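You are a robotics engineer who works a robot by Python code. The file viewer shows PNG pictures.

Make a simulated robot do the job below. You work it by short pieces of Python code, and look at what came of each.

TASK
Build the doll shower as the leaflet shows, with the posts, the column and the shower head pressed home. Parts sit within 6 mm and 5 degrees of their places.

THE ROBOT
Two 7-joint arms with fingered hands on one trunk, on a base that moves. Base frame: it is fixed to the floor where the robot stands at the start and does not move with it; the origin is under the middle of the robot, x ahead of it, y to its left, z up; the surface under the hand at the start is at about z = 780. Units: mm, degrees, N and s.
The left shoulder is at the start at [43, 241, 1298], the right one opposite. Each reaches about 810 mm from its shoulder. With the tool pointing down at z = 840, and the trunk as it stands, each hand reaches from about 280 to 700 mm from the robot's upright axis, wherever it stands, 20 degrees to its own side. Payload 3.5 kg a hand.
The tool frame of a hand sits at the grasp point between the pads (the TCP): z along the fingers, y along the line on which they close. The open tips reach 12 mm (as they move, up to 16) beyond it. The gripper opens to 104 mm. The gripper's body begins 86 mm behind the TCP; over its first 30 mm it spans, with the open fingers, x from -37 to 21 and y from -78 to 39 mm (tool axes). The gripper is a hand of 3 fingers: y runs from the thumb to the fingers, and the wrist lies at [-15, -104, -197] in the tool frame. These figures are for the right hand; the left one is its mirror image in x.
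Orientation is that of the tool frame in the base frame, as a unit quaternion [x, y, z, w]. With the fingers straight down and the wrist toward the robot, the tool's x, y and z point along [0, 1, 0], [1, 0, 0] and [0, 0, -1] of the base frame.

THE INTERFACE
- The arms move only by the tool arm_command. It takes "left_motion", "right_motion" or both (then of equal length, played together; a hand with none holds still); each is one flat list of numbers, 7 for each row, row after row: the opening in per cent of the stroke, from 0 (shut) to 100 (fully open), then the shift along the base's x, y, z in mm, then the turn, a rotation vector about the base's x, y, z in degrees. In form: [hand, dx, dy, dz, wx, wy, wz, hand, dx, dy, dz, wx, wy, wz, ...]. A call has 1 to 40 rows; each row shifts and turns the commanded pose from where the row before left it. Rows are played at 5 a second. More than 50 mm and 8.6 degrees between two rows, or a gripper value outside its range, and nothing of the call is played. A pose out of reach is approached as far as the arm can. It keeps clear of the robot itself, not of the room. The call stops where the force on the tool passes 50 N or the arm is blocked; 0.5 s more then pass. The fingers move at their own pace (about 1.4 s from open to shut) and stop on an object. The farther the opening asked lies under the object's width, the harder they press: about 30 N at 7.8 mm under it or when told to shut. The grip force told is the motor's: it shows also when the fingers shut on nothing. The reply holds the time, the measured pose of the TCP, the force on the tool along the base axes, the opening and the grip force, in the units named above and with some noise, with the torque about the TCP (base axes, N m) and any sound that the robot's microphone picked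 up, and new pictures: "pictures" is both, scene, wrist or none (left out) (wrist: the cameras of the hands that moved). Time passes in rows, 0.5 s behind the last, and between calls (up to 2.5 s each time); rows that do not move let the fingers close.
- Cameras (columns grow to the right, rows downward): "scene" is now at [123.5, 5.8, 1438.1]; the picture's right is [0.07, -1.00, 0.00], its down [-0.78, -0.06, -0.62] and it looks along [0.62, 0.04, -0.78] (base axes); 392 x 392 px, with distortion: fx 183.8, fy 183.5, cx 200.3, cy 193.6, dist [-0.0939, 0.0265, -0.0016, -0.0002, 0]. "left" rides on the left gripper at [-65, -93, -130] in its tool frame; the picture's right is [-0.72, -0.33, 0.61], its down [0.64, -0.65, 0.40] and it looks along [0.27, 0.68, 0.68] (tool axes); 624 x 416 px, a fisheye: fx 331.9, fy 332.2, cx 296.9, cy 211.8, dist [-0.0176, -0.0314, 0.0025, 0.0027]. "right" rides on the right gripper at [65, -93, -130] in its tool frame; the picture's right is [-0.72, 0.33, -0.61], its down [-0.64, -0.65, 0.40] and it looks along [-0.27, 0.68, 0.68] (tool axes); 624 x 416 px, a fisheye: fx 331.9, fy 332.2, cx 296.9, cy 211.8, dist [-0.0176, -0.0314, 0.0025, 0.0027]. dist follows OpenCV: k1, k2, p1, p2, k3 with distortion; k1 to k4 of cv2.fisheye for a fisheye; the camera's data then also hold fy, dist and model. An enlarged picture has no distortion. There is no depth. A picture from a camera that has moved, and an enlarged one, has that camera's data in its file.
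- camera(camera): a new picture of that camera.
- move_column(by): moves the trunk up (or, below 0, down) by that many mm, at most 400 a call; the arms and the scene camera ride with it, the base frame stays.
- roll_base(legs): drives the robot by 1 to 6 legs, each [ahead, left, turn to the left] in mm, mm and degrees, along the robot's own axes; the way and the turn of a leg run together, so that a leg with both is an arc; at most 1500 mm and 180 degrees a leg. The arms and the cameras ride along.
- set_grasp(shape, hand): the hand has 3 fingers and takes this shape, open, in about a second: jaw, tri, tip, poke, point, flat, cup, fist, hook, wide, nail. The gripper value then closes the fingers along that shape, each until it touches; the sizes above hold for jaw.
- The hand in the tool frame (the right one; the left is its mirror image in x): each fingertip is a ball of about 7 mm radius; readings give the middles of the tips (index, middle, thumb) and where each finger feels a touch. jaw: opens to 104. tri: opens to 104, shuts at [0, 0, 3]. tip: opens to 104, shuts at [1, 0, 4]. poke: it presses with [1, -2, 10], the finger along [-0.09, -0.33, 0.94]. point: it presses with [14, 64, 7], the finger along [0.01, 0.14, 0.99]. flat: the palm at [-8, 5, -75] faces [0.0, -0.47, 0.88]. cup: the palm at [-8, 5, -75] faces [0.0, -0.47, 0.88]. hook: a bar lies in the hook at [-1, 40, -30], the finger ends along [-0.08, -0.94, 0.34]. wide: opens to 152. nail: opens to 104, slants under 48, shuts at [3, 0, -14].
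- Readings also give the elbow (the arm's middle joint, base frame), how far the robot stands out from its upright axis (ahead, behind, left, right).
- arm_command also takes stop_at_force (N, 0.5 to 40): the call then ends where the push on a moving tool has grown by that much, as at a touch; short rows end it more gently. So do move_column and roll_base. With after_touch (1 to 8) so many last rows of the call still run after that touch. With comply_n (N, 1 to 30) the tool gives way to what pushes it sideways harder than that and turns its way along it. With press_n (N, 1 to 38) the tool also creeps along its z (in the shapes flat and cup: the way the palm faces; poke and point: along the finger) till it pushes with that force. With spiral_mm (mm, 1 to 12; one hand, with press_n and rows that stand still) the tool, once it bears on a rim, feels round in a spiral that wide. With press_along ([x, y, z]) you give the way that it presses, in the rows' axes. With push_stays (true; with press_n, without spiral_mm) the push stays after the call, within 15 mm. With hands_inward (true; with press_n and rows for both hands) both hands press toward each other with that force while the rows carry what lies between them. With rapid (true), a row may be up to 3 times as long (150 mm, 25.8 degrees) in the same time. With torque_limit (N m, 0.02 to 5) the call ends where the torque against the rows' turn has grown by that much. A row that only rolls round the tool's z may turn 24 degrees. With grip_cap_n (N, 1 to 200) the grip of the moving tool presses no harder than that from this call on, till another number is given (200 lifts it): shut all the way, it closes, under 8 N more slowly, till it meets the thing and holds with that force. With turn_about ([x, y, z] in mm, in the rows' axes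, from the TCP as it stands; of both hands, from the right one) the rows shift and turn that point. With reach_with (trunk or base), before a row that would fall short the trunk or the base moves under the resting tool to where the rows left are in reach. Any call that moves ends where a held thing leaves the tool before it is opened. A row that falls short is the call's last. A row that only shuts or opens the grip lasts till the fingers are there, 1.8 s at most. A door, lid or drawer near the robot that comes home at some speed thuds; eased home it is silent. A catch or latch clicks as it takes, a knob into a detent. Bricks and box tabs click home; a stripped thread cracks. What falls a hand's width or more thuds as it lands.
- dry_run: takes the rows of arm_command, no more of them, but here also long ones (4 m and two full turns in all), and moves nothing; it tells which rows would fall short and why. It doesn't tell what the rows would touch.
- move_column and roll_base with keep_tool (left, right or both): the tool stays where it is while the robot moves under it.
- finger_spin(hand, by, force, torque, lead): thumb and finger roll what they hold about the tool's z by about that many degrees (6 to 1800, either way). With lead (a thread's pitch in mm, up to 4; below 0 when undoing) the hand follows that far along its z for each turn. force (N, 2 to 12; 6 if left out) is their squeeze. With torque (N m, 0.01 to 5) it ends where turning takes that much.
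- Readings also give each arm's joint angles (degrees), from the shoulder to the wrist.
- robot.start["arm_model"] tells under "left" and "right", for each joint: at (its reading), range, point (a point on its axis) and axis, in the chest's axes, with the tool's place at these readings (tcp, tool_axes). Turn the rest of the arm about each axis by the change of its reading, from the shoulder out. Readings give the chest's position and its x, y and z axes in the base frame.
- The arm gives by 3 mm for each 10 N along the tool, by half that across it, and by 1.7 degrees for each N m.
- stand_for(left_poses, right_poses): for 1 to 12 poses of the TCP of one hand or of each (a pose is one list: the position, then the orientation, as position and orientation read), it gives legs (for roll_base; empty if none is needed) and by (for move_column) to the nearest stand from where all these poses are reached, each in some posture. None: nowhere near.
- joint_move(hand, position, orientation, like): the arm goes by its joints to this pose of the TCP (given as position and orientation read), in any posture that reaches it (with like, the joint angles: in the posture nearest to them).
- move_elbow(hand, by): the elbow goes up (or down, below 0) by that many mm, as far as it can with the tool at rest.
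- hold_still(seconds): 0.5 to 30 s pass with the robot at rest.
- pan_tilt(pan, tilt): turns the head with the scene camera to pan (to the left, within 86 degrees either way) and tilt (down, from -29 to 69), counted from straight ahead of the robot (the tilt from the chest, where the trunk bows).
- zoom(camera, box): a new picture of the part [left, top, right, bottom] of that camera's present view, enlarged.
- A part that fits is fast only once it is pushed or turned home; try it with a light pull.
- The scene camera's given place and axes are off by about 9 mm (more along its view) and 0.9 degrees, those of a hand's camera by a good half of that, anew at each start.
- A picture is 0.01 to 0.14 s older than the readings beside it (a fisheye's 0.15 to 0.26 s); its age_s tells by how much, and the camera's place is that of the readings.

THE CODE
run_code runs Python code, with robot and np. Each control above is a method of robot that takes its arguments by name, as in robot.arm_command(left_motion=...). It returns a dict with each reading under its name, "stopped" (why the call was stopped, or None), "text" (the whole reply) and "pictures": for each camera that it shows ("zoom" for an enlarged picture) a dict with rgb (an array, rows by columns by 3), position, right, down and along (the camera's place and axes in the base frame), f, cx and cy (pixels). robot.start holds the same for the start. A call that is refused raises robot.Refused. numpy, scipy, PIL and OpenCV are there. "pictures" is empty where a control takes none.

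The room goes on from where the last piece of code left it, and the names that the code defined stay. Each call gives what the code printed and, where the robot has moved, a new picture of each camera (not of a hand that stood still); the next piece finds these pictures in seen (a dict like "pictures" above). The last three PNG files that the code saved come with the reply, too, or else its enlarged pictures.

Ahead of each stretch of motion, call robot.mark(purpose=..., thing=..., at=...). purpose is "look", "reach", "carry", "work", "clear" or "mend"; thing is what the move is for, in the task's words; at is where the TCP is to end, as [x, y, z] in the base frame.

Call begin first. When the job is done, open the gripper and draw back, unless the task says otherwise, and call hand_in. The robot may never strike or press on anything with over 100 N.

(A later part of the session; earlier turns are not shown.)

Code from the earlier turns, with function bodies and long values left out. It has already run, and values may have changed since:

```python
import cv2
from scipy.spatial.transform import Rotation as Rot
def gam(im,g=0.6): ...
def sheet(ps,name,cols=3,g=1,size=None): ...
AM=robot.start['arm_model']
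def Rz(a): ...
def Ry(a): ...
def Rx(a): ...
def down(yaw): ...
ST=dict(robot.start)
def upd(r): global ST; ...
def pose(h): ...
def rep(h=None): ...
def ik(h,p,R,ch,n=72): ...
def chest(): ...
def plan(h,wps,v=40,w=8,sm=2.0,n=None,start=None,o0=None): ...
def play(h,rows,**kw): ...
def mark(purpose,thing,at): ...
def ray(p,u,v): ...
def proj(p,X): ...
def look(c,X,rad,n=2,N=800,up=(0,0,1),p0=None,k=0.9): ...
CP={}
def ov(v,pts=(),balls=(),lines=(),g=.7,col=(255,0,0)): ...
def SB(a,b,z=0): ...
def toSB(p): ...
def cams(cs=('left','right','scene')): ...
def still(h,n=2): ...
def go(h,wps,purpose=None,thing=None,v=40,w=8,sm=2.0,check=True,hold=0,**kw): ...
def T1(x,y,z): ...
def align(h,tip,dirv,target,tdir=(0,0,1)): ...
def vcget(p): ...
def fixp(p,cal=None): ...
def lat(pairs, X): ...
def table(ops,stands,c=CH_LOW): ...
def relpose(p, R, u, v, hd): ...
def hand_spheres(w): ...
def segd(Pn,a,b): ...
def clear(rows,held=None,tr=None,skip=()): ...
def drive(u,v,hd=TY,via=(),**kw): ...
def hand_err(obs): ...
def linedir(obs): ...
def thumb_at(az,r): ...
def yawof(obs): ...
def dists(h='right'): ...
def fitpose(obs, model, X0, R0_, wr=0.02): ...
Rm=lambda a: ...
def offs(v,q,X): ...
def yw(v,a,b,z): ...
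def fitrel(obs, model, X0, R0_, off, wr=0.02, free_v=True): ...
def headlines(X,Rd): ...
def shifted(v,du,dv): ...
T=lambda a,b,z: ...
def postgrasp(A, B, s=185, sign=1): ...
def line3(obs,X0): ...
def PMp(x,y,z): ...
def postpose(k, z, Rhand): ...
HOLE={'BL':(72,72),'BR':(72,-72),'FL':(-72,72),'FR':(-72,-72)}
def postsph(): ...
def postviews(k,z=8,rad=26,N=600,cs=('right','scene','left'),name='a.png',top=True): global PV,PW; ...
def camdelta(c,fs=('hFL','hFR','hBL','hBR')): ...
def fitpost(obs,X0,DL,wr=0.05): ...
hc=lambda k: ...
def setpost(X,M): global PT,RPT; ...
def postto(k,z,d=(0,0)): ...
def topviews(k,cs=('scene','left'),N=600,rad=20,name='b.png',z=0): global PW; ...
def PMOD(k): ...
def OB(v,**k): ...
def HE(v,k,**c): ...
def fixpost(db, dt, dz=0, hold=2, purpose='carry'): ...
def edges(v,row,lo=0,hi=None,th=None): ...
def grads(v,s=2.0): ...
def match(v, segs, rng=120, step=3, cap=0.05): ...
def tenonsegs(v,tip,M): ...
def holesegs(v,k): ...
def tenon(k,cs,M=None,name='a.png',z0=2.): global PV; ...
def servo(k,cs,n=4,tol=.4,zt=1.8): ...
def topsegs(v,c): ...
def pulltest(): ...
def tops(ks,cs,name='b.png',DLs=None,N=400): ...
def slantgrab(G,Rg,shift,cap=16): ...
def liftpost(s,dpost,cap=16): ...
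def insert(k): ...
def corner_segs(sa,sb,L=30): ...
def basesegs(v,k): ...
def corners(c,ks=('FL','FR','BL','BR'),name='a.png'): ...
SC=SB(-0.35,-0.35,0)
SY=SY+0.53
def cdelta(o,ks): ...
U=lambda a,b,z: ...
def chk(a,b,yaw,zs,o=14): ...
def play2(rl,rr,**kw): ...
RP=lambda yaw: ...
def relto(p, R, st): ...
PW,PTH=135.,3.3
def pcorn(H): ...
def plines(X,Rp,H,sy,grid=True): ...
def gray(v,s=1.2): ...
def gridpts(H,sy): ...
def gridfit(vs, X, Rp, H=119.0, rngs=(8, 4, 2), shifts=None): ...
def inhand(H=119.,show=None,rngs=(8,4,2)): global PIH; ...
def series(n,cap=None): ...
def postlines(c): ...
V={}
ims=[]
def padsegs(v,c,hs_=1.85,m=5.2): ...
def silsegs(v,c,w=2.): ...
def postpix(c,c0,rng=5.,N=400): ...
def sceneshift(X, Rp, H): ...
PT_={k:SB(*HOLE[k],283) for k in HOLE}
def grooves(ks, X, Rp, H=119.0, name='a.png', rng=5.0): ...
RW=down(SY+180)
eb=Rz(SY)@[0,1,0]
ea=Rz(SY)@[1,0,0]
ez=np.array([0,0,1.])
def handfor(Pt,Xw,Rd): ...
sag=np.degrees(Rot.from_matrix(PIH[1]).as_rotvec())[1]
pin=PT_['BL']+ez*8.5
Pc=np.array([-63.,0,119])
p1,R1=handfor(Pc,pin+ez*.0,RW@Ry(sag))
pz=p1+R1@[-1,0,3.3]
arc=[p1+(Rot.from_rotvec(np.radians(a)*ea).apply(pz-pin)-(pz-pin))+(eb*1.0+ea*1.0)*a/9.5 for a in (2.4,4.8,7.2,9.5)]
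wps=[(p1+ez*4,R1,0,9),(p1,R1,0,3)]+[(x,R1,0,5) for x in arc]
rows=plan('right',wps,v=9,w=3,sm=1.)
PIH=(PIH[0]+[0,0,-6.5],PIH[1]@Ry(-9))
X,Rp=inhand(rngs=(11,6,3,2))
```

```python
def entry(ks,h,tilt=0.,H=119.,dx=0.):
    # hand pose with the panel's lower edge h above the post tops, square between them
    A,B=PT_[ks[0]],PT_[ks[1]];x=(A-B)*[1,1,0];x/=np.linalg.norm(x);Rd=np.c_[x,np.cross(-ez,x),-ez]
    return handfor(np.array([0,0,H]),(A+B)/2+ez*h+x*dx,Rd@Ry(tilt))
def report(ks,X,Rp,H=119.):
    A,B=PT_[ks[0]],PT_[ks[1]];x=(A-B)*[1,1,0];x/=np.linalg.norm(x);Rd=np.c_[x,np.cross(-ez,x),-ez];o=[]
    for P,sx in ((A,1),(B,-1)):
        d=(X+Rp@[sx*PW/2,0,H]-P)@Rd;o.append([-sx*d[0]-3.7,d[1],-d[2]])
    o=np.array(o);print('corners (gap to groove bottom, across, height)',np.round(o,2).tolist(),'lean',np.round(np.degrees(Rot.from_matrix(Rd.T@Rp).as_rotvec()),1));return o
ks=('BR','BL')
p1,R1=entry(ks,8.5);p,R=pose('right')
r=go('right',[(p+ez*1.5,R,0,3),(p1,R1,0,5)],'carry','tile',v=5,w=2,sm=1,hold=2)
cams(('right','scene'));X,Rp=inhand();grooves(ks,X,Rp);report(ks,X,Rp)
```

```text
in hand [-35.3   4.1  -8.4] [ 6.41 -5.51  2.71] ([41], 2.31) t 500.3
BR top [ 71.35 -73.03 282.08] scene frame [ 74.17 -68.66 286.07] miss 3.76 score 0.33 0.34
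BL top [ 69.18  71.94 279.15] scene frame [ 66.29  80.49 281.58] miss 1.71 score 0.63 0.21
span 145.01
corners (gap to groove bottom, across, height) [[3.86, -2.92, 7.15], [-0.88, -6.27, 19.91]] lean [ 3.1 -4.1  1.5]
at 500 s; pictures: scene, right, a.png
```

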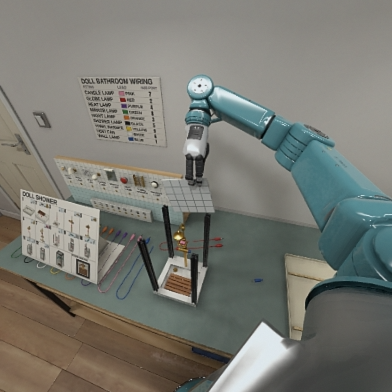

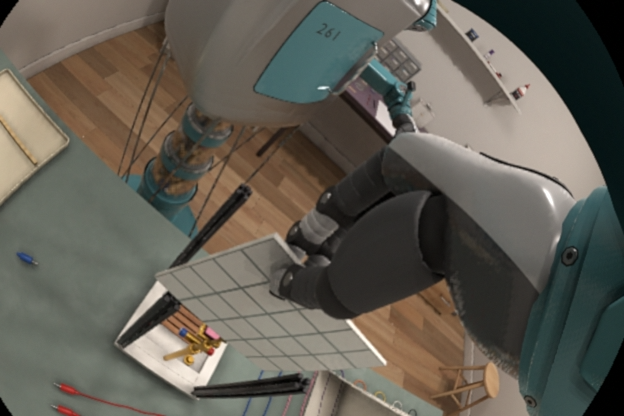

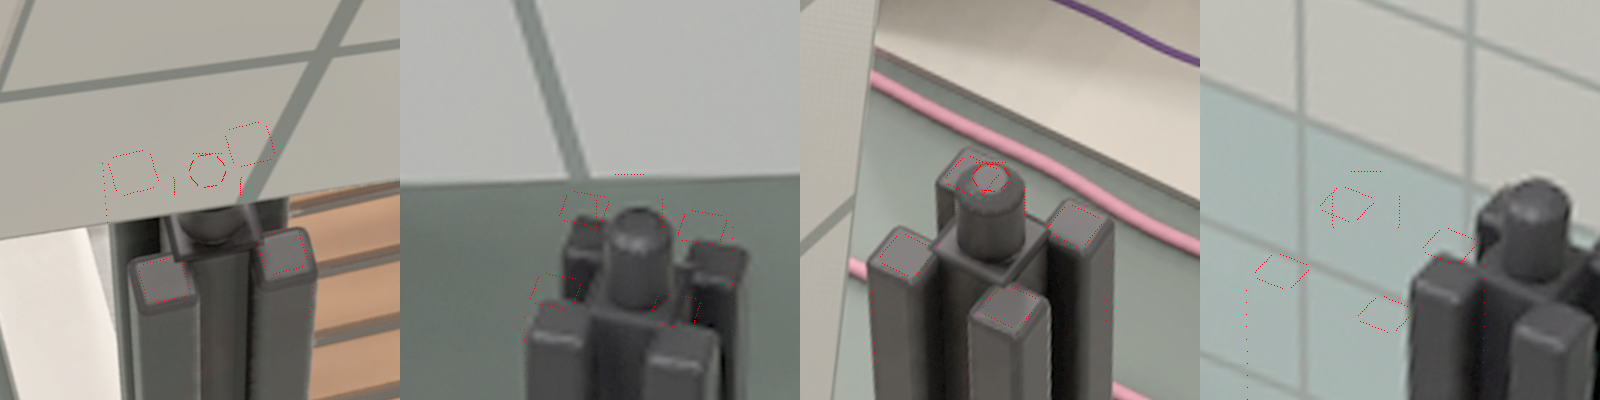

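```python
def tilepose(sag,off=-40.5,dz=-9.,rx=3.5):
    R=Rx(rx)@Ry(sag);pz=np.array([0,-.5,3.3]);return pz+R@(np.array([off,0,dz])-[0,0,3.3]),R
def inhand2(sags,off=-40.5,dz=-9.,H=119.):
    global PIH
    p,R=pose('right');best=None;P0=tilepose(np.mean(sags),off,dz)
    v=look('right',p+R@(P0[0]+P0[1]@[0,0,H*.4]),115,N=1000,p0=CP['right'])
    for s in sags:
        P0=tilepose(s,off,dz);X,Rp=gridfit([v],p+R@P0[0],R@P0[1],H,(9,5,2));sc=sum(gridfit.info[0])/(1+gridfit.info[1]*3)
        if best is None or sc>best[0]: best=(sc,X,Rp,gridfit.info)
    _,X,Rp,inf=best;PIH=((X-p)@R,R.T@Rp);print('in hand',np.round(PIH[0],1),np.round(np.degrees(Rot.from_matrix(PIH[1]).as_rotvec()),2),inf,'t',ST['clock'],'pinch depth',np.round((np.array([0,-.5,3.3])-PIH[0])@PIH[1],1))
    return X,Rp
X,Rp=inhand2((6,10,14,18));rep('right')
print([toSB(X+Rp@[sx*PW/2,0,119]) for sx in (1,-1)])
sheet([ov(look(c,SB(72,0,330),110,N=900,p0=CP[c]),lines=plines(X,Rp,119,s),g=.8) for c,s in (('right',-1),('scene',1))],'b.png',2)
```

```text
in hand [-42.    0.3   3.5] [ 4.62 13.93  0.95] ([111], 0.07) t 500.3 pinch depth [40.8 -1.1  9.9]
right [ 630.9  394.3 1208.3] z [-0.05 -0.03 -1.  ] y [-0.99 -0.13  0.06] w 0.2 gf 11.1 F [-0.4, 0.1, -0.6] M [-0.03, -0.02, 0.0] q [89.4, 55.3, -68.8, 74.1, 125.3, -114.1, -90.1] el [674.8, 162.6, 1322.7]
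base [145.9, 166.7, 64.2] chest [154.9, 184.2, 1323.5] stopped None
left_mean force: [0.25, 0.44, 0.0]
right_mean force: [0.47, -0.04, -0.91]
right_fingertips: [[7.2, 5.9, 3.6], [-11.2, 7.9, 3.1], [0.4, -6.8, 3.6]]
right_touch: [[6.7, 2.1, 3.8], [-11.6, 1.0, 2.5], [1.3, -1.6, 4.3]]
right joints allow a turn about the tool's z of: [270.0, -70.0]
[array([ 76.66, -96.56, 303.35]), array([ 73.46,  33.64, 267.82])]
at 500 s; pictures: b.png
```

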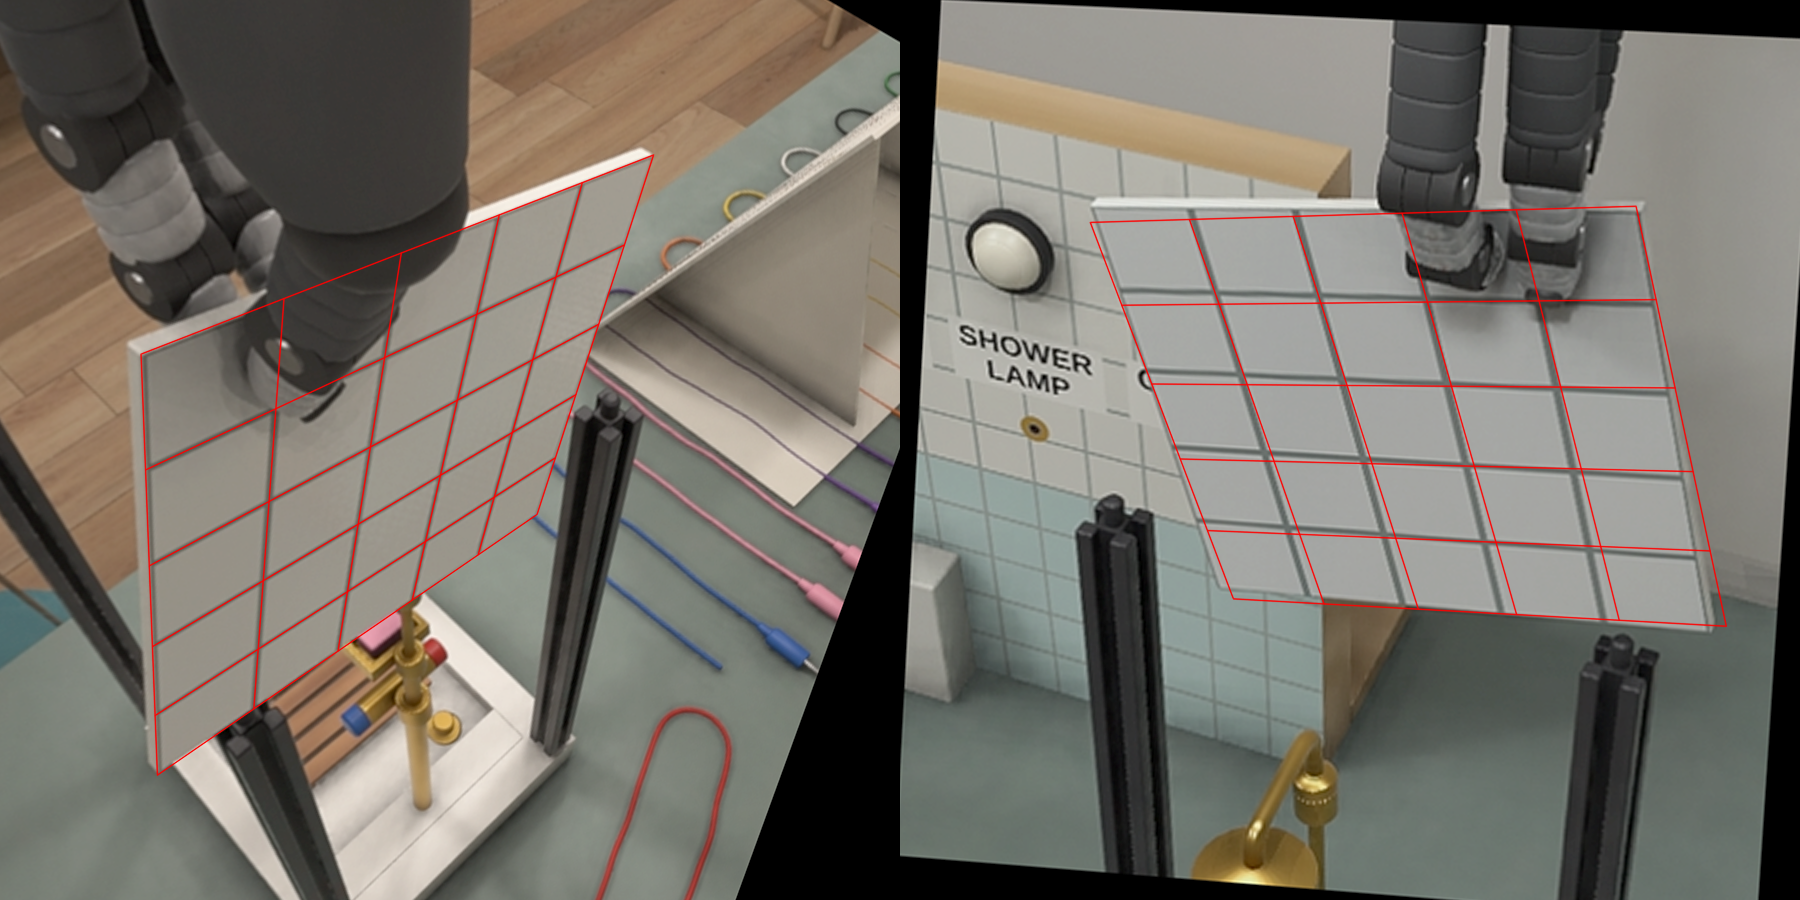

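```python
cams(('right',));X,Rp=inhand2((6,10,14))
for i in range(2):
    upd(robot.hold_still(seconds=.7));cams(('right',));X,Rp=inhand2((6,10,14))
cams(('scene',))
print([toSB(X+Rp@[sx*PW/2,0,119]) for sx in (1,-1)])
sheet([ov(look(c,SB(72,0,330),110,N=900,p0=CP[c]),lines=plines(X,Rp,119,s),g=.8) for c,s in (('right',-1),('scene',1))],'b.png',2)
```

```text
in hand [-41.9   0.3   3.5] [ 4.62 13.93  0.95] ([111], 0.08) t 500.3 pinch depth [40.7 -1.1  9.9]
in hand [-41.9   0.1   2. ] [ 4.64 11.81  1.32] ([111], 0.07) t 501.0 pinch depth [40.7 -1.1 10. ]
in hand [-42.    0.2   2. ] [ 4.75 11.89  1.08] ([111], 0.06) t 501.7 pinch depth [40.8 -1.  10. ]
[array([ 76.77, -93.06, 301.34]), array([ 73.95,  38.33, 270.44])]
at 502 s; pictures: scene, b.png
```

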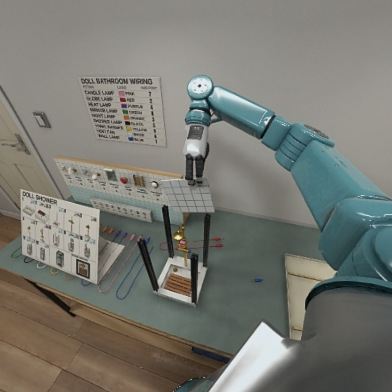

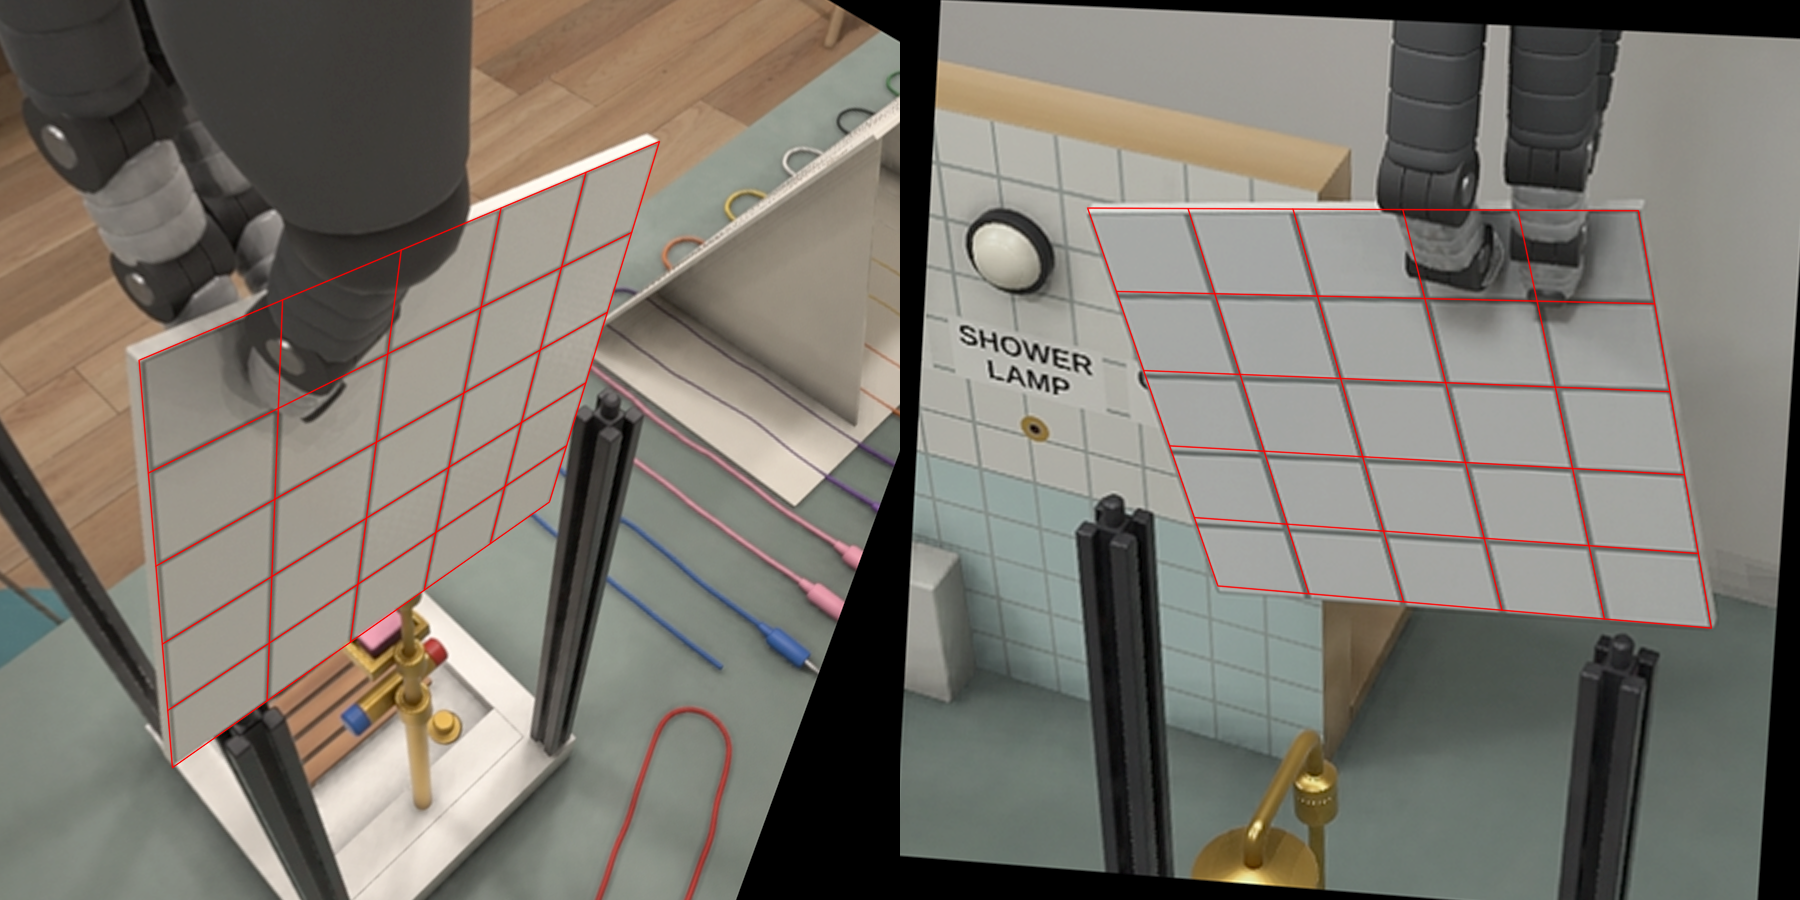

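```python
PT_['BR']=SB(72.28,-72.74,285.45);PT_['BL']=SB(70.74,70.4,284.45)
G=grooves(ks,X,Rp)
for roll in (0,7,13):
    p,R=pose('right');R2=RP(SY+180)@Ry(-roll);o=ik('right',SB(72,-39.5,400),R2,chest());m=o['q'][:,5]<0;i=np.argmax(np.where(m,o['mg'],-9));print(roll,round(o['D']),np.round(o['q'][i]),round(o['mg'][i]),np.round(o['el'][i]))
print(AM['right']['range'])
```

```text
BR top [ 71.99 -71.89 284.33] scene frame [ 71.82 -72.88 283.99] miss 0.73 score 0.31 0.48
BL top [ 71.97  67.19 285.53] scene frame [ 70.51  66.81 283.97] miss 0.81 score 0.64 0.65
span 139.09
0 492 [ 122.   55. -122.   76.  146.  -97. -104.] 18 [ 667.  153. 1403.]
7 479 [ 116.   62. -110.   81.  141.  -95. -103.] 20 [ 676.  128. 1379.]
13 467 [ 113.   66. -104.   85.  139.  -92. -105.] 23 [ 680.  108. 1365.]
[[-66.0, 170.0], [-23.0, 147.0], [-147.0, 147.0], [2.0, 144.0], [-164.0, 164.0], [-115.0, 115.0], [-172.0, 172.0]]
at 502 s; pictures: a.png
```

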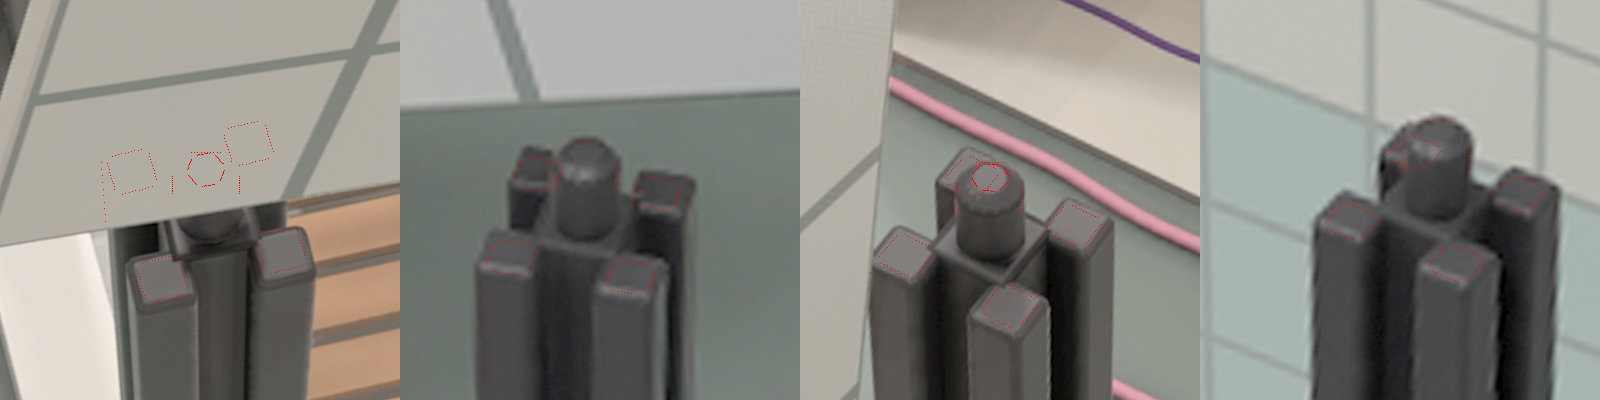

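```python
sag=np.degrees(Rot.from_matrix(PIH[1]).as_rotvec())[1]
pin=PT_['BL']*[1,1,0]+ez*(SC[2]+284.6+8.5);Pc=np.array([-60.,0,119])
p1,R1=handfor(Pc,pin+ez*3.5,RW@Ry(sag));p,R=pose('right');print(toSB(p),toSB(p1))
r=go('right',[(p+ez*22+eb*3,R,0,12),(p1+ez*2-eb*14,R1,0,10),(p1,R1,0,6)],'mend','tile',v=10,w=2,sm=1.5,hold=3)
cams(('right','scene'));X,Rp=inhand();G=grooves(ks,X,Rp);print(toSB(X+Rp@Pc),toSB(X+Rp@[-67.5,0,119]))
```

```text
[ 73.32 -42.08 404.65] [ 72.8   -8.95 427.37]
in hand [-41.4  -0.4   2.3] [ 5.09 12.44 -0.21] ([112], 0.06) t 503.9
BR top [ 73.67 -72.56 284.73] scene frame [ 72.44 -72.41 283.42] miss 0.44 score 0.76 0.51
BL top [ 72.57  66.95 284.22] scene frame [ 71.3   67.73 283.43] miss 0.1 score 0.4 0.69
span 139.51
[ 72.24  65.89 295.47] [ 72.13  73.22 293.87]
at 504 s; pictures: scene, right, a.png
```

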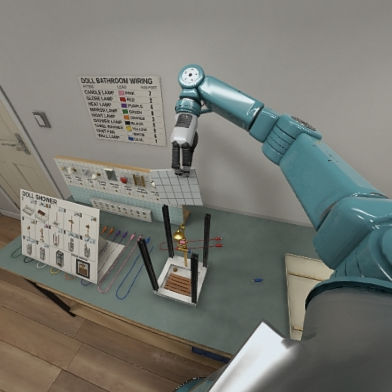

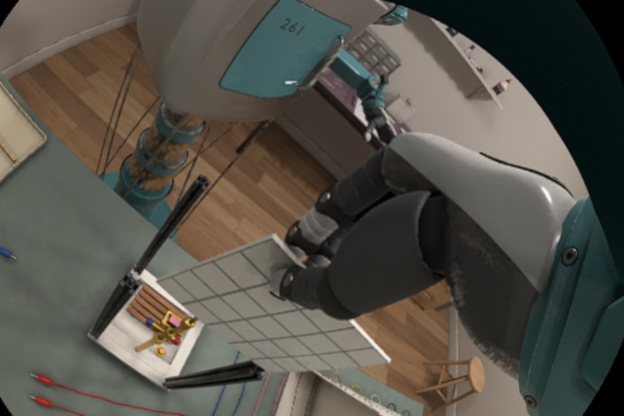

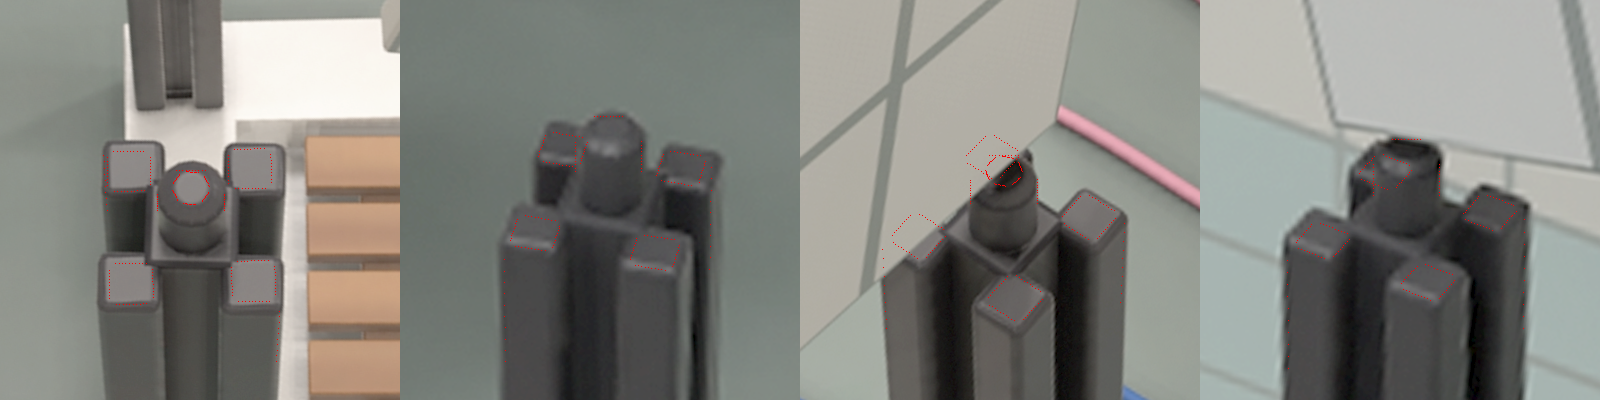

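```python
p,R=pose('right');pin=PT_['BL']+ez*8.5;p1=p-ez*2.3+ea*.3;pz=p1+R@[0,-.5,3.3];A_=14.
arc=[p1+(Rot.from_rotvec(np.radians(a)*ea).apply(pz-pin)-(pz-pin))+(eb*4.6+ea*.6)*a/A_ for a in np.linspace(0,A_,6)]
r=go('right',[(x,R,0,5) for x in arc],'mend','tile',v=5,w=3,sm=1.,hold=2,stop_at_force=5)
cams(('right',));X,Rp=inhand2((-3,0,3))
play('right',still('right',4),grip_cap_n=28);rep('right')
cams(('right','scene'));X,Rp=inhand();PT_['BL']=PT_['BL']+eb*3;G=grooves(ks,X,Rp);report(ks,X,Rp)
```

```text
in hand [-40.9   0.7  -7. ] [ 4.42 -0.33 -0.14] ([113], 0.07) t 506.3 pinch depth [40.9 -0.3 10.1]
right [ 629.9  402.8 1206.4] z [-0.08 -0.01 -1.  ] y [-0.99 -0.1   0.08] w 0.0 gf 28.0 F [-0.4, 0.4, -1.6] M [0.04, 0.03, 0.01] q [89.8, 55.0, -69.7, 72.3, 126.6, -112.2, -90.5] el [675.1, 171.9, 1319.6]
base [145.9, 166.7, 64.2] chest [155.4, 182.4, 1322.0] stopped None
left_mean force: [-0.16, -0.11, 0.21]
right_mean force: [-0.38, -0.32, 0.01]
right_fingertips: [[6.1, 4.8, 4.0], [-10.4, 6.0, 3.2], [-0.7, -7.5, 1.6]]
right_touch: [[5.9, 1.4, 2.8], [-10.8, 2.6, 2.7], [0.0, -1.5, 2.9]]
right joints allow a turn about the tool's z of: [270.0, -70.0]
in hand [-42.    2.3  -7. ] [ 5.48 -0.19 -2.26] ([113], 0.07) t 507.2
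BR top [ 72.65 -73.1  284.51] scene frame [ 71.83 -72.22 283.91] miss 0.01 score 0.75 0.47
BL top [ 69.95  70.88 283.  ] scene frame [ 69.75  71.9  283.44] miss 0.87 score 0.41 0.54
span 144.02
corners (gap to groove bottom, across, height) [[11.37, -3.16, 6.24], [-9.71, 0.19, 8.76]] lean [ 0.7 -0.4 -1.4]
at 507 s; pictures: scene, right, a.png
```

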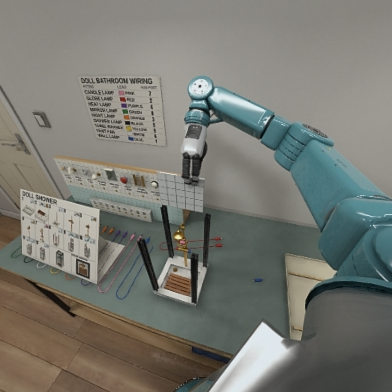

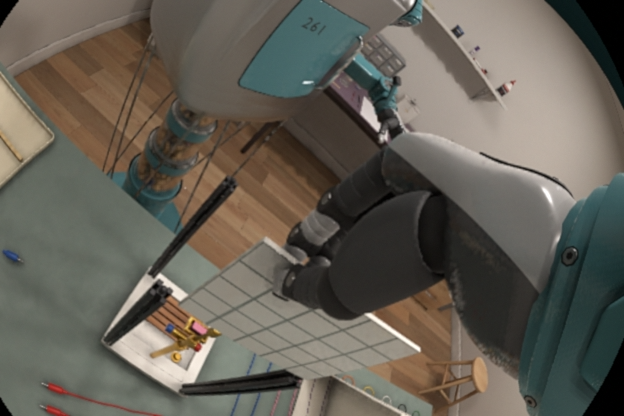

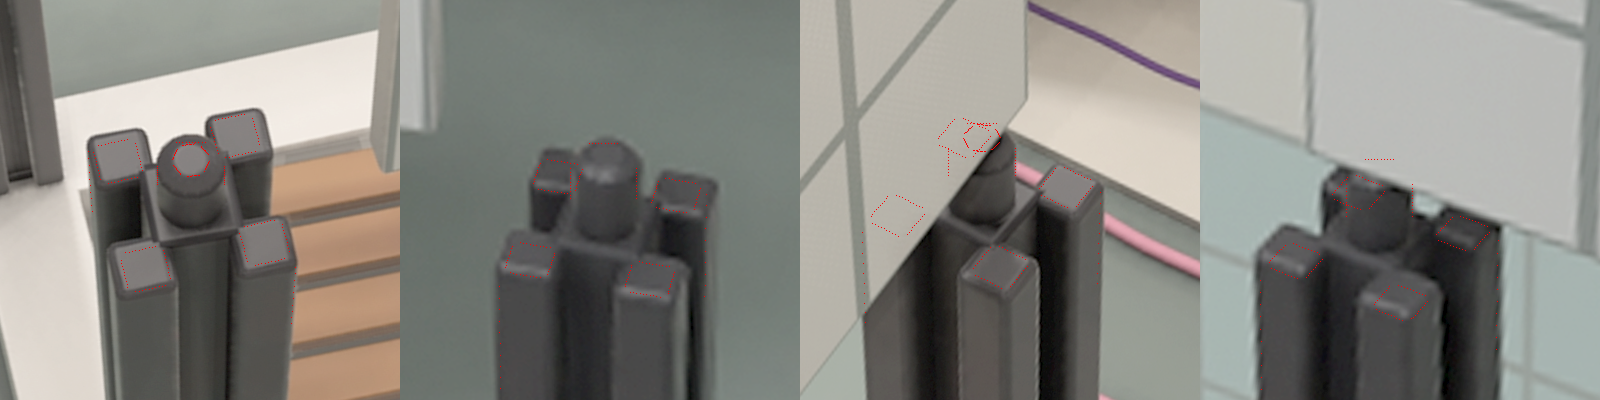

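```python
p,R=pose('right');mark('carry','tile',p+ea*2+ez*6)
play('right',[[0,*(ea*2.),0,0,0],[0,0,0,2,0,0,0],[0,0,0,4,0,0,0]]+still('right',2))
cams(('right','scene'));X,Rp=inhand();G=grooves(ks,X,Rp);report(ks,X,Rp);print(ST['right_fingertips'])
```

```text
in hand [-41.9   2.6  -6.6] [ 6.08  2.53 -1.96] ([113], 0.07) t 508.3
BR top [ 72.64 -71.34 285.5 ] scene frame [ 71.63 -72.75 284.11] miss 0.82 score 0.73 0.51
BL top [ 72.43  70.98 285.09] scene frame [ 71.62  69.91 283.63] miss 0.47 score 0.32 0.66
span 142.33
corners (gap to groove bottom, across, height) [[4.96, -6.25, 13.58], [-4.82, -1.07, 8.37]] lean [ 1.2  2.4 -2.2]
[[6.1, 4.8, 4.0], [-10.4, 6.6, 4.1], [-0.7, -7.5, 1.6]]
at 508 s; pictures: scene, right, a.png
```

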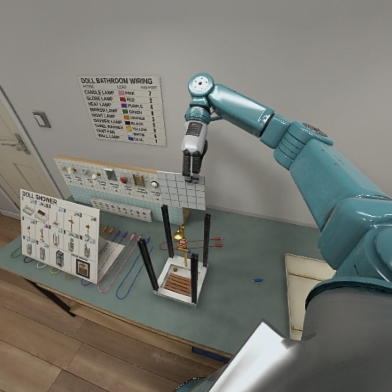

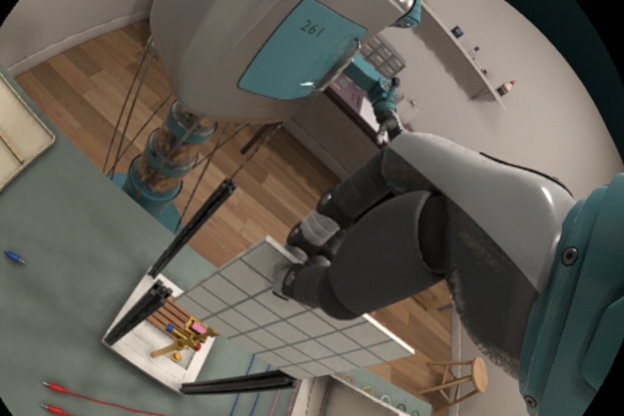

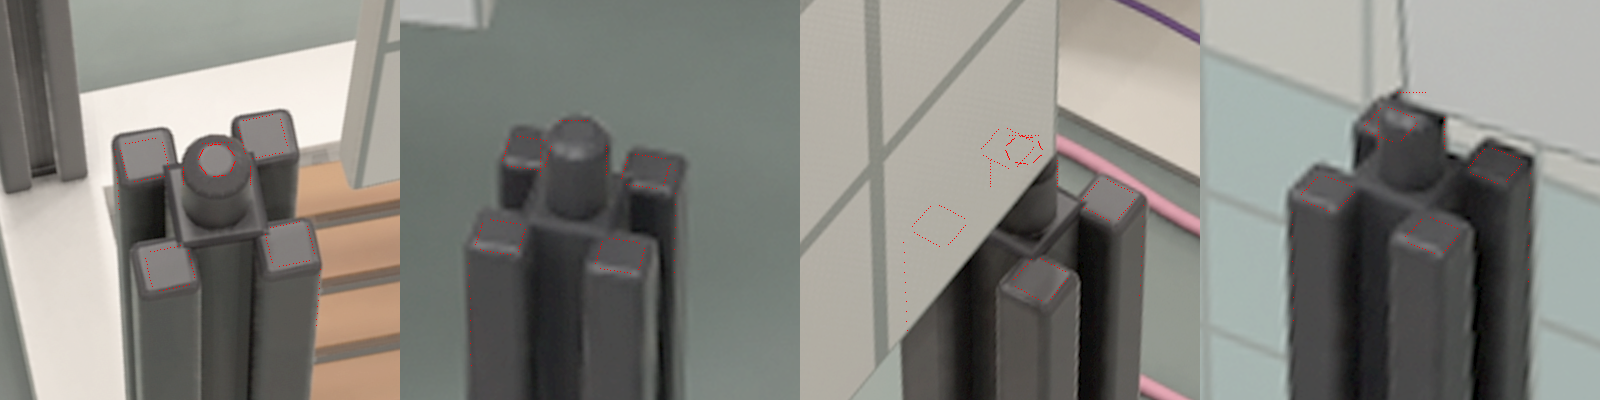

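```python
p,R=pose('right');pz=p+R@[0,-.5,3.3];R1=Rot.from_rotvec(np.radians(5)*ea).as_matrix()@R
r=go('right',[(pz-R1@[0,-.5,3.3],R1,0)],'carry','tile',v=5,w=1.7,sm=1.,hold=3)
cams(('right','scene'));X,Rp=inhand2((2,5,8));G=grooves(ks,X,Rp);report(ks,X,Rp);print(ST['right_fingertips'])
```

```text
in hand [-42.    3.2  -6.9] [ 6.12  3.16 -1.92] ([112], 0.06) t 509.8 pinch depth [41.4 -1.1 12.8]
BR top [ 71.98 -71.97 286.09] scene frame [ 70.86 -72.61 284.77] miss 0.32 score 0.72 0.48
BL top [ 71.77  70.47 285.39] scene frame [ 71.12  69.8  284.28] miss 0.14 score 0.47 0.73
span 142.43
corners (gap to groove bottom, across, height) [[14.86, -5.95, 11.19], [-14.63, -0.95, 17.22]] lean [ 1.4 -2.3 -2.1]
[[6.1, 4.8, 4.0], [-10.4, 6.6, 4.1], [-0.7, -7.5, 1.6]]
at 510 s; pictures: scene, right, a.png
```

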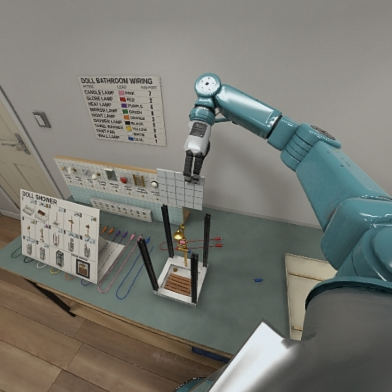

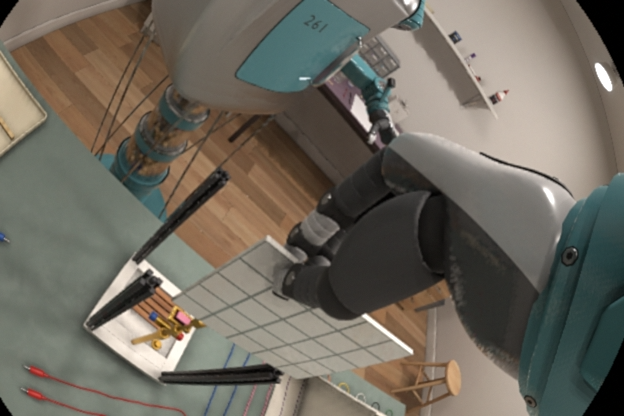

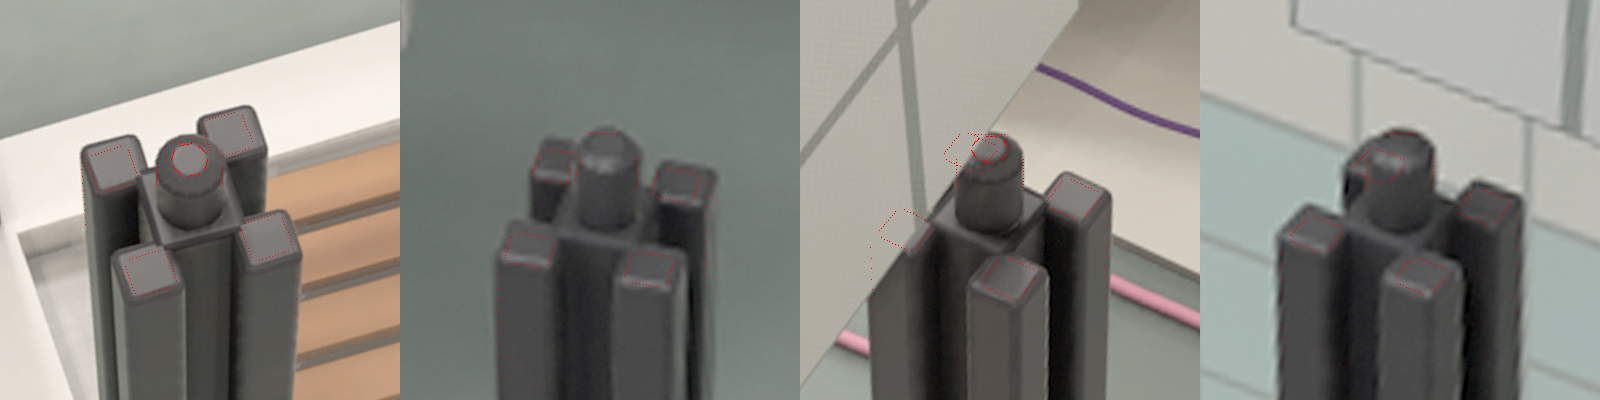

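```python
cams(('left',));p,R=pose('right')
def inplace(ztop):
    # lines of the shower, as they will stand against the tile when its top is at ztop
    f=lambda a,b,z:X+Rp@[-b,-(a-72),ztop-z]
    return [np.array([f(a,-64.4,100),f(a,-64.4,283)]) for a in (64.4,79.6)]+[np.array([f(a,b,166),f(a,b,178)]) for a,b in ((56,-15),(25,-15))]+[np.array([f(50,-5,100),f(50,-5,255)])]
ims=[ov(look(c,p+R@[0,-10,-65],105,N=900,p0=CP[c]),lines=inplace(150),g=.8) for c in ('scene','left')]
sheet(ims,'a.png',2);print([toSB(np.array(CP[c]['position'])) for c in CP])
```

```text
[array([-679.56,   94.3 ,  351.05]), array([ 177.69, -107.81,  523.95]), array([-319.82, -166.17,  679.55])]
at 510 s; pictures: a.png
```

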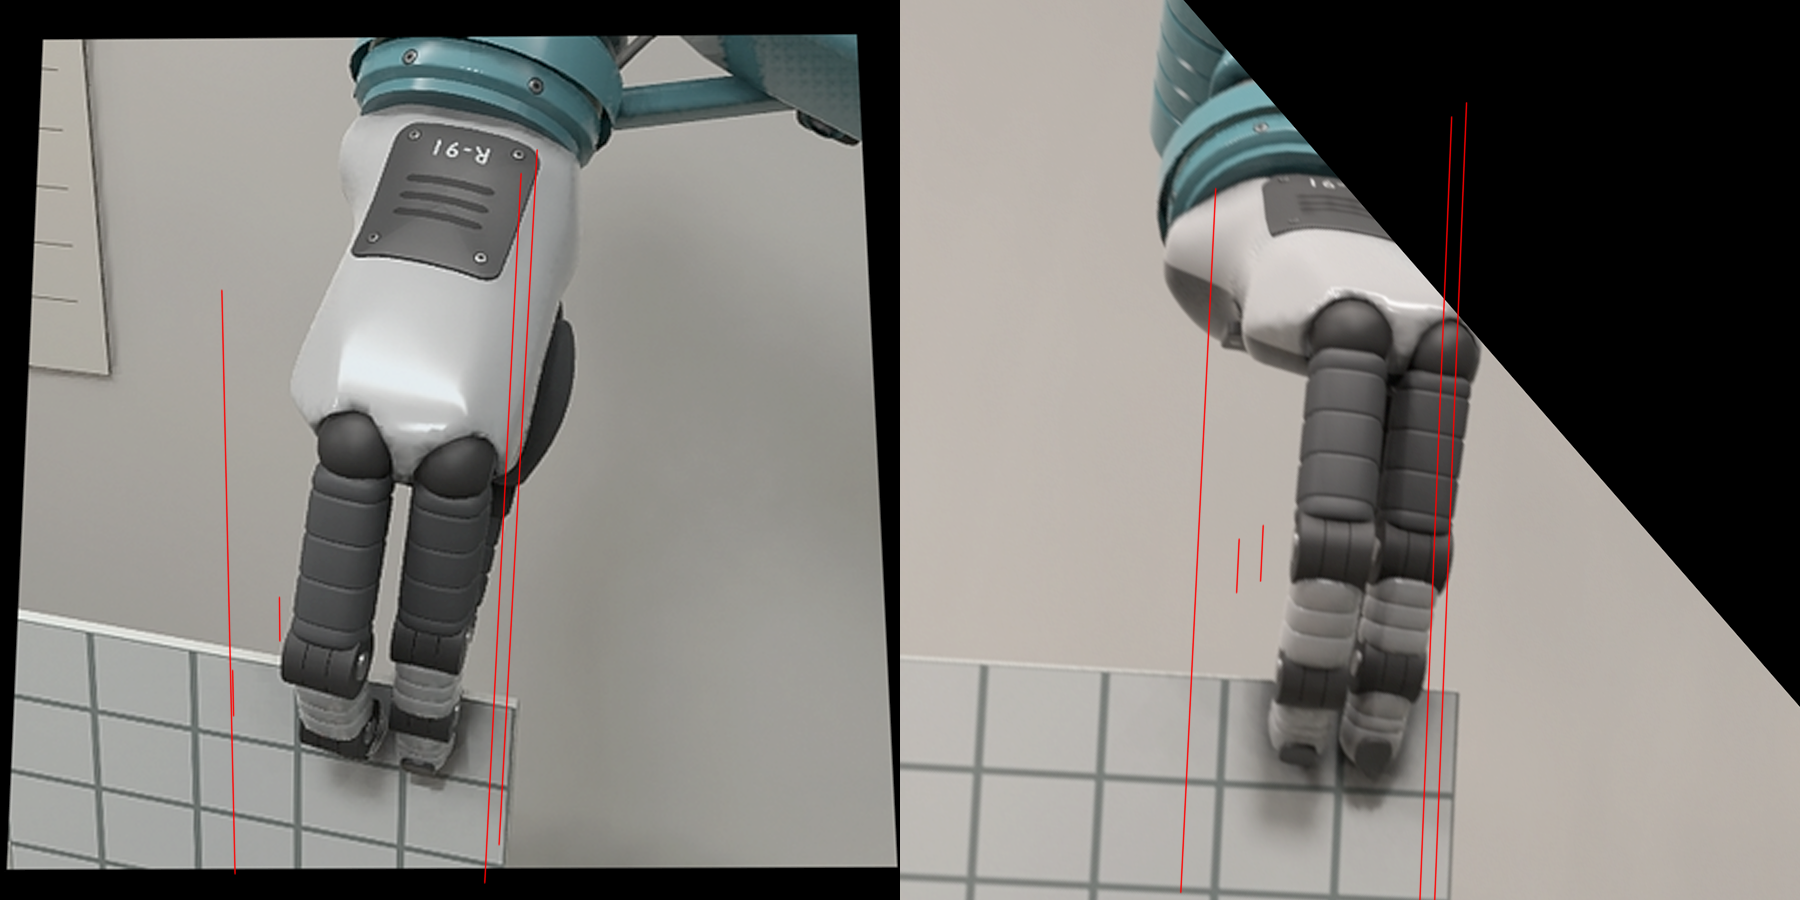

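```python
def wallframe(ks):
    A,B=PT_[ks[0]],PT_[ks[1]];x=(A-B)*[1,1,0];x/=np.linalg.norm(x);return A,B,x,np.c_[x,np.cross(-ez,x),-ez]
def farpose(ks,gap,h,tilt,H=119.):
    A,B,x,Rd=wallframe(ks);return handfor(np.array([-PW/2,0,H]),B+x*(3.7+gap)+ez*h,Rd@Ry(tilt))
def measure(ks,H=119.,name='a.png'):
    cams(('right','scene'));X,Rp=inhand(H);grooves(ks,X,Rp,H,name,rng=3.5);return X,Rp,report(ks,X,Rp,H)
p,R=pose('right');p1,R1=farpose(ks,1.5,3.5,3.5)
pm,Rm=farpose(ks,1.0,12,2.5)
go('right',[(pm,Rm,0,7),(p1,R1,0,4)],'carry','tile',v=6,w=2,sm=1.,hold=3)
X,Rp,o=measure(ks)
```

```text
in hand [-42.9  -1.5  -6.6] [5.5  0.99 2.95] ([114], 0.07) t 511.7
BR top [ 72.82 -71.82 285.15] scene frame [ 71.83 -72.28 284.04] miss 0.13 score 0.77 0.52
BL top [ 72.4   70.69 284.14] scene frame [ 71.97  70.47 283.57] miss 0.19 score 0.19 0.75
span 142.51
corners (gap to groove bottom, across, height) [[2.06, 3.12, 10.47], [-1.38, -8.57, 7.31]] lean [-0.2  1.8  5. ]
at 512 s; pictures: scene, right, a.png
```

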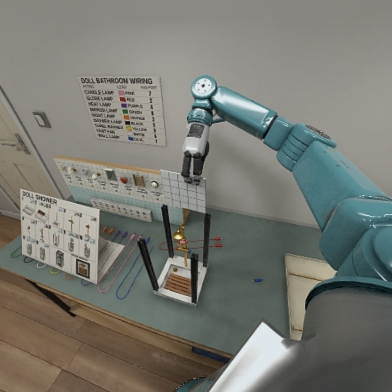

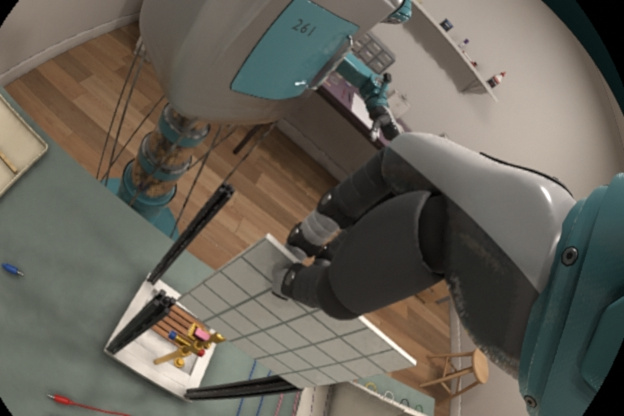

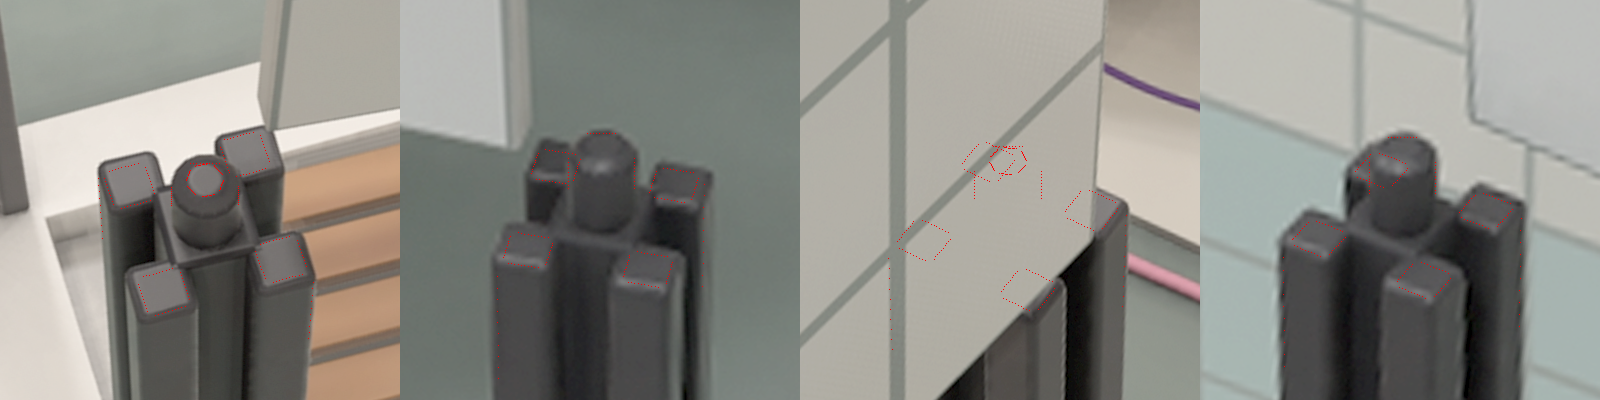

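```python
play('right',still('right',3),grip_cap_n=200);print(ST['right_fingertips'],ST['right_finger_force'])
def align(ks,gap,h,tilt,H=119.,tol=.55,n=4,meas=None,first=True):
    meas=meas or measure
    for i in range(n+1):
        if i or first: X,Rp,o=meas(ks,H);align.last=(X,Rp,o)
        else: X,Rp,o=align.last
        if np.abs(o[:,1]).max()<tol and abs(o[1,0]-gap)<tol*1.4 and abs(o[1,2]-h)<2: return True
        if i==n: return False
        p1,R1=farpose(ks,gap,h,tilt,H);go('right',[(p1,R1,0)],'carry',THING,v=6,w=2.5,sm=.6,hold=3)
THING='tile'
ok=align(ks,1.3,3.5,3.,n=3);print(ok,ST['right_fingertips'],ST['right_finger_force'])
```

```text
[[6.1, 4.8, 4.0], [-14.1, 4.6, 2.7], [-0.7, -7.5, 1.6]] 29.8
in hand [-42.9  -1.2  -6.5] [5.55 1.15 2.33] ([114], 0.07) t 512.4
BR top [ 72.72 -71.9  285.34] scene frame [ 71.61 -72.64 284.05] miss 0.48 score 0.76 0.51
BL top [ 72.36  70.49 284.52] scene frame [ 71.75  70.16 283.71] miss 0.14 score 0.14 0.74
span 142.39
corners (gap to groove bottom, across, height) [[1.73, 2.58, 10.24], [-1.28, -7.61, 6.6]] lean [-0.2  1.9  4.3]
in hand [-42.4   0.5  -5.3] [5.48 3.19 1.91] ([112], 0.06) t 514.0
BR top [ 71.2  -72.18 285.27] scene frame [ 70.71 -72.77 284.65] miss 0.56 score 0.59 0.52
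BL top [ 72.49  68.73 287.1 ] scene frame [ 70.2   68.95 285.02] miss 0.85 score 0.61 0.59
span 140.93
corners (gap to groove bottom, across, height) [[-6.09, -0.52, 11.32], [5.15, 2.02, -2.27]] lean [-0.3  5.  -1.1]
in hand [-40.7   3.   -5.6] [ 5.44  3.02 -3.08] ([112], 0.07) t 515.3
BR top [ 72.77 -72.99 284.86] scene frame [ 71.84 -72.54 284.02] miss 0.44 score 0.67 0.5
BL top [ 72.3  69.4 283.8] scene frame [ 71.74  70.19 283.7 ] miss 0.21 score 0.74 0.4
span 142.4
corners (gap to groove bottom, across, height) [[-1.61, -2.34, 11.31], [2.2, 8.27, 5.48]] lean [-0.1  2.9 -4.5]
in hand [-42.6   2.4  -4. ] [ 5.44  3.41 -1.18] ([112], 0.07) t 516.6
BR top [ 72.6  -72.79 284.54] scene frame [ 71.85 -72.23 283.91] miss 0.69 score 0.7 0.41
BL top [ 71.29  70.32 282.41] scene frame [ 72.18  70.99 283.69] miss 1.03 score 0.29 0.72
span 143.13
corners (gap to groove bottom, across, height) [[-0.83, 1.65, 9.69], [1.87, -3.95, 4.35]] lean [0.2 3.2 2.4]
False [[6.1, 4.8, 4.0], [-12.3, 6.1, 3.4], [-0.3, -6.2, 1.8]] 29.4
at 517 s; pictures: scene, a.png
```

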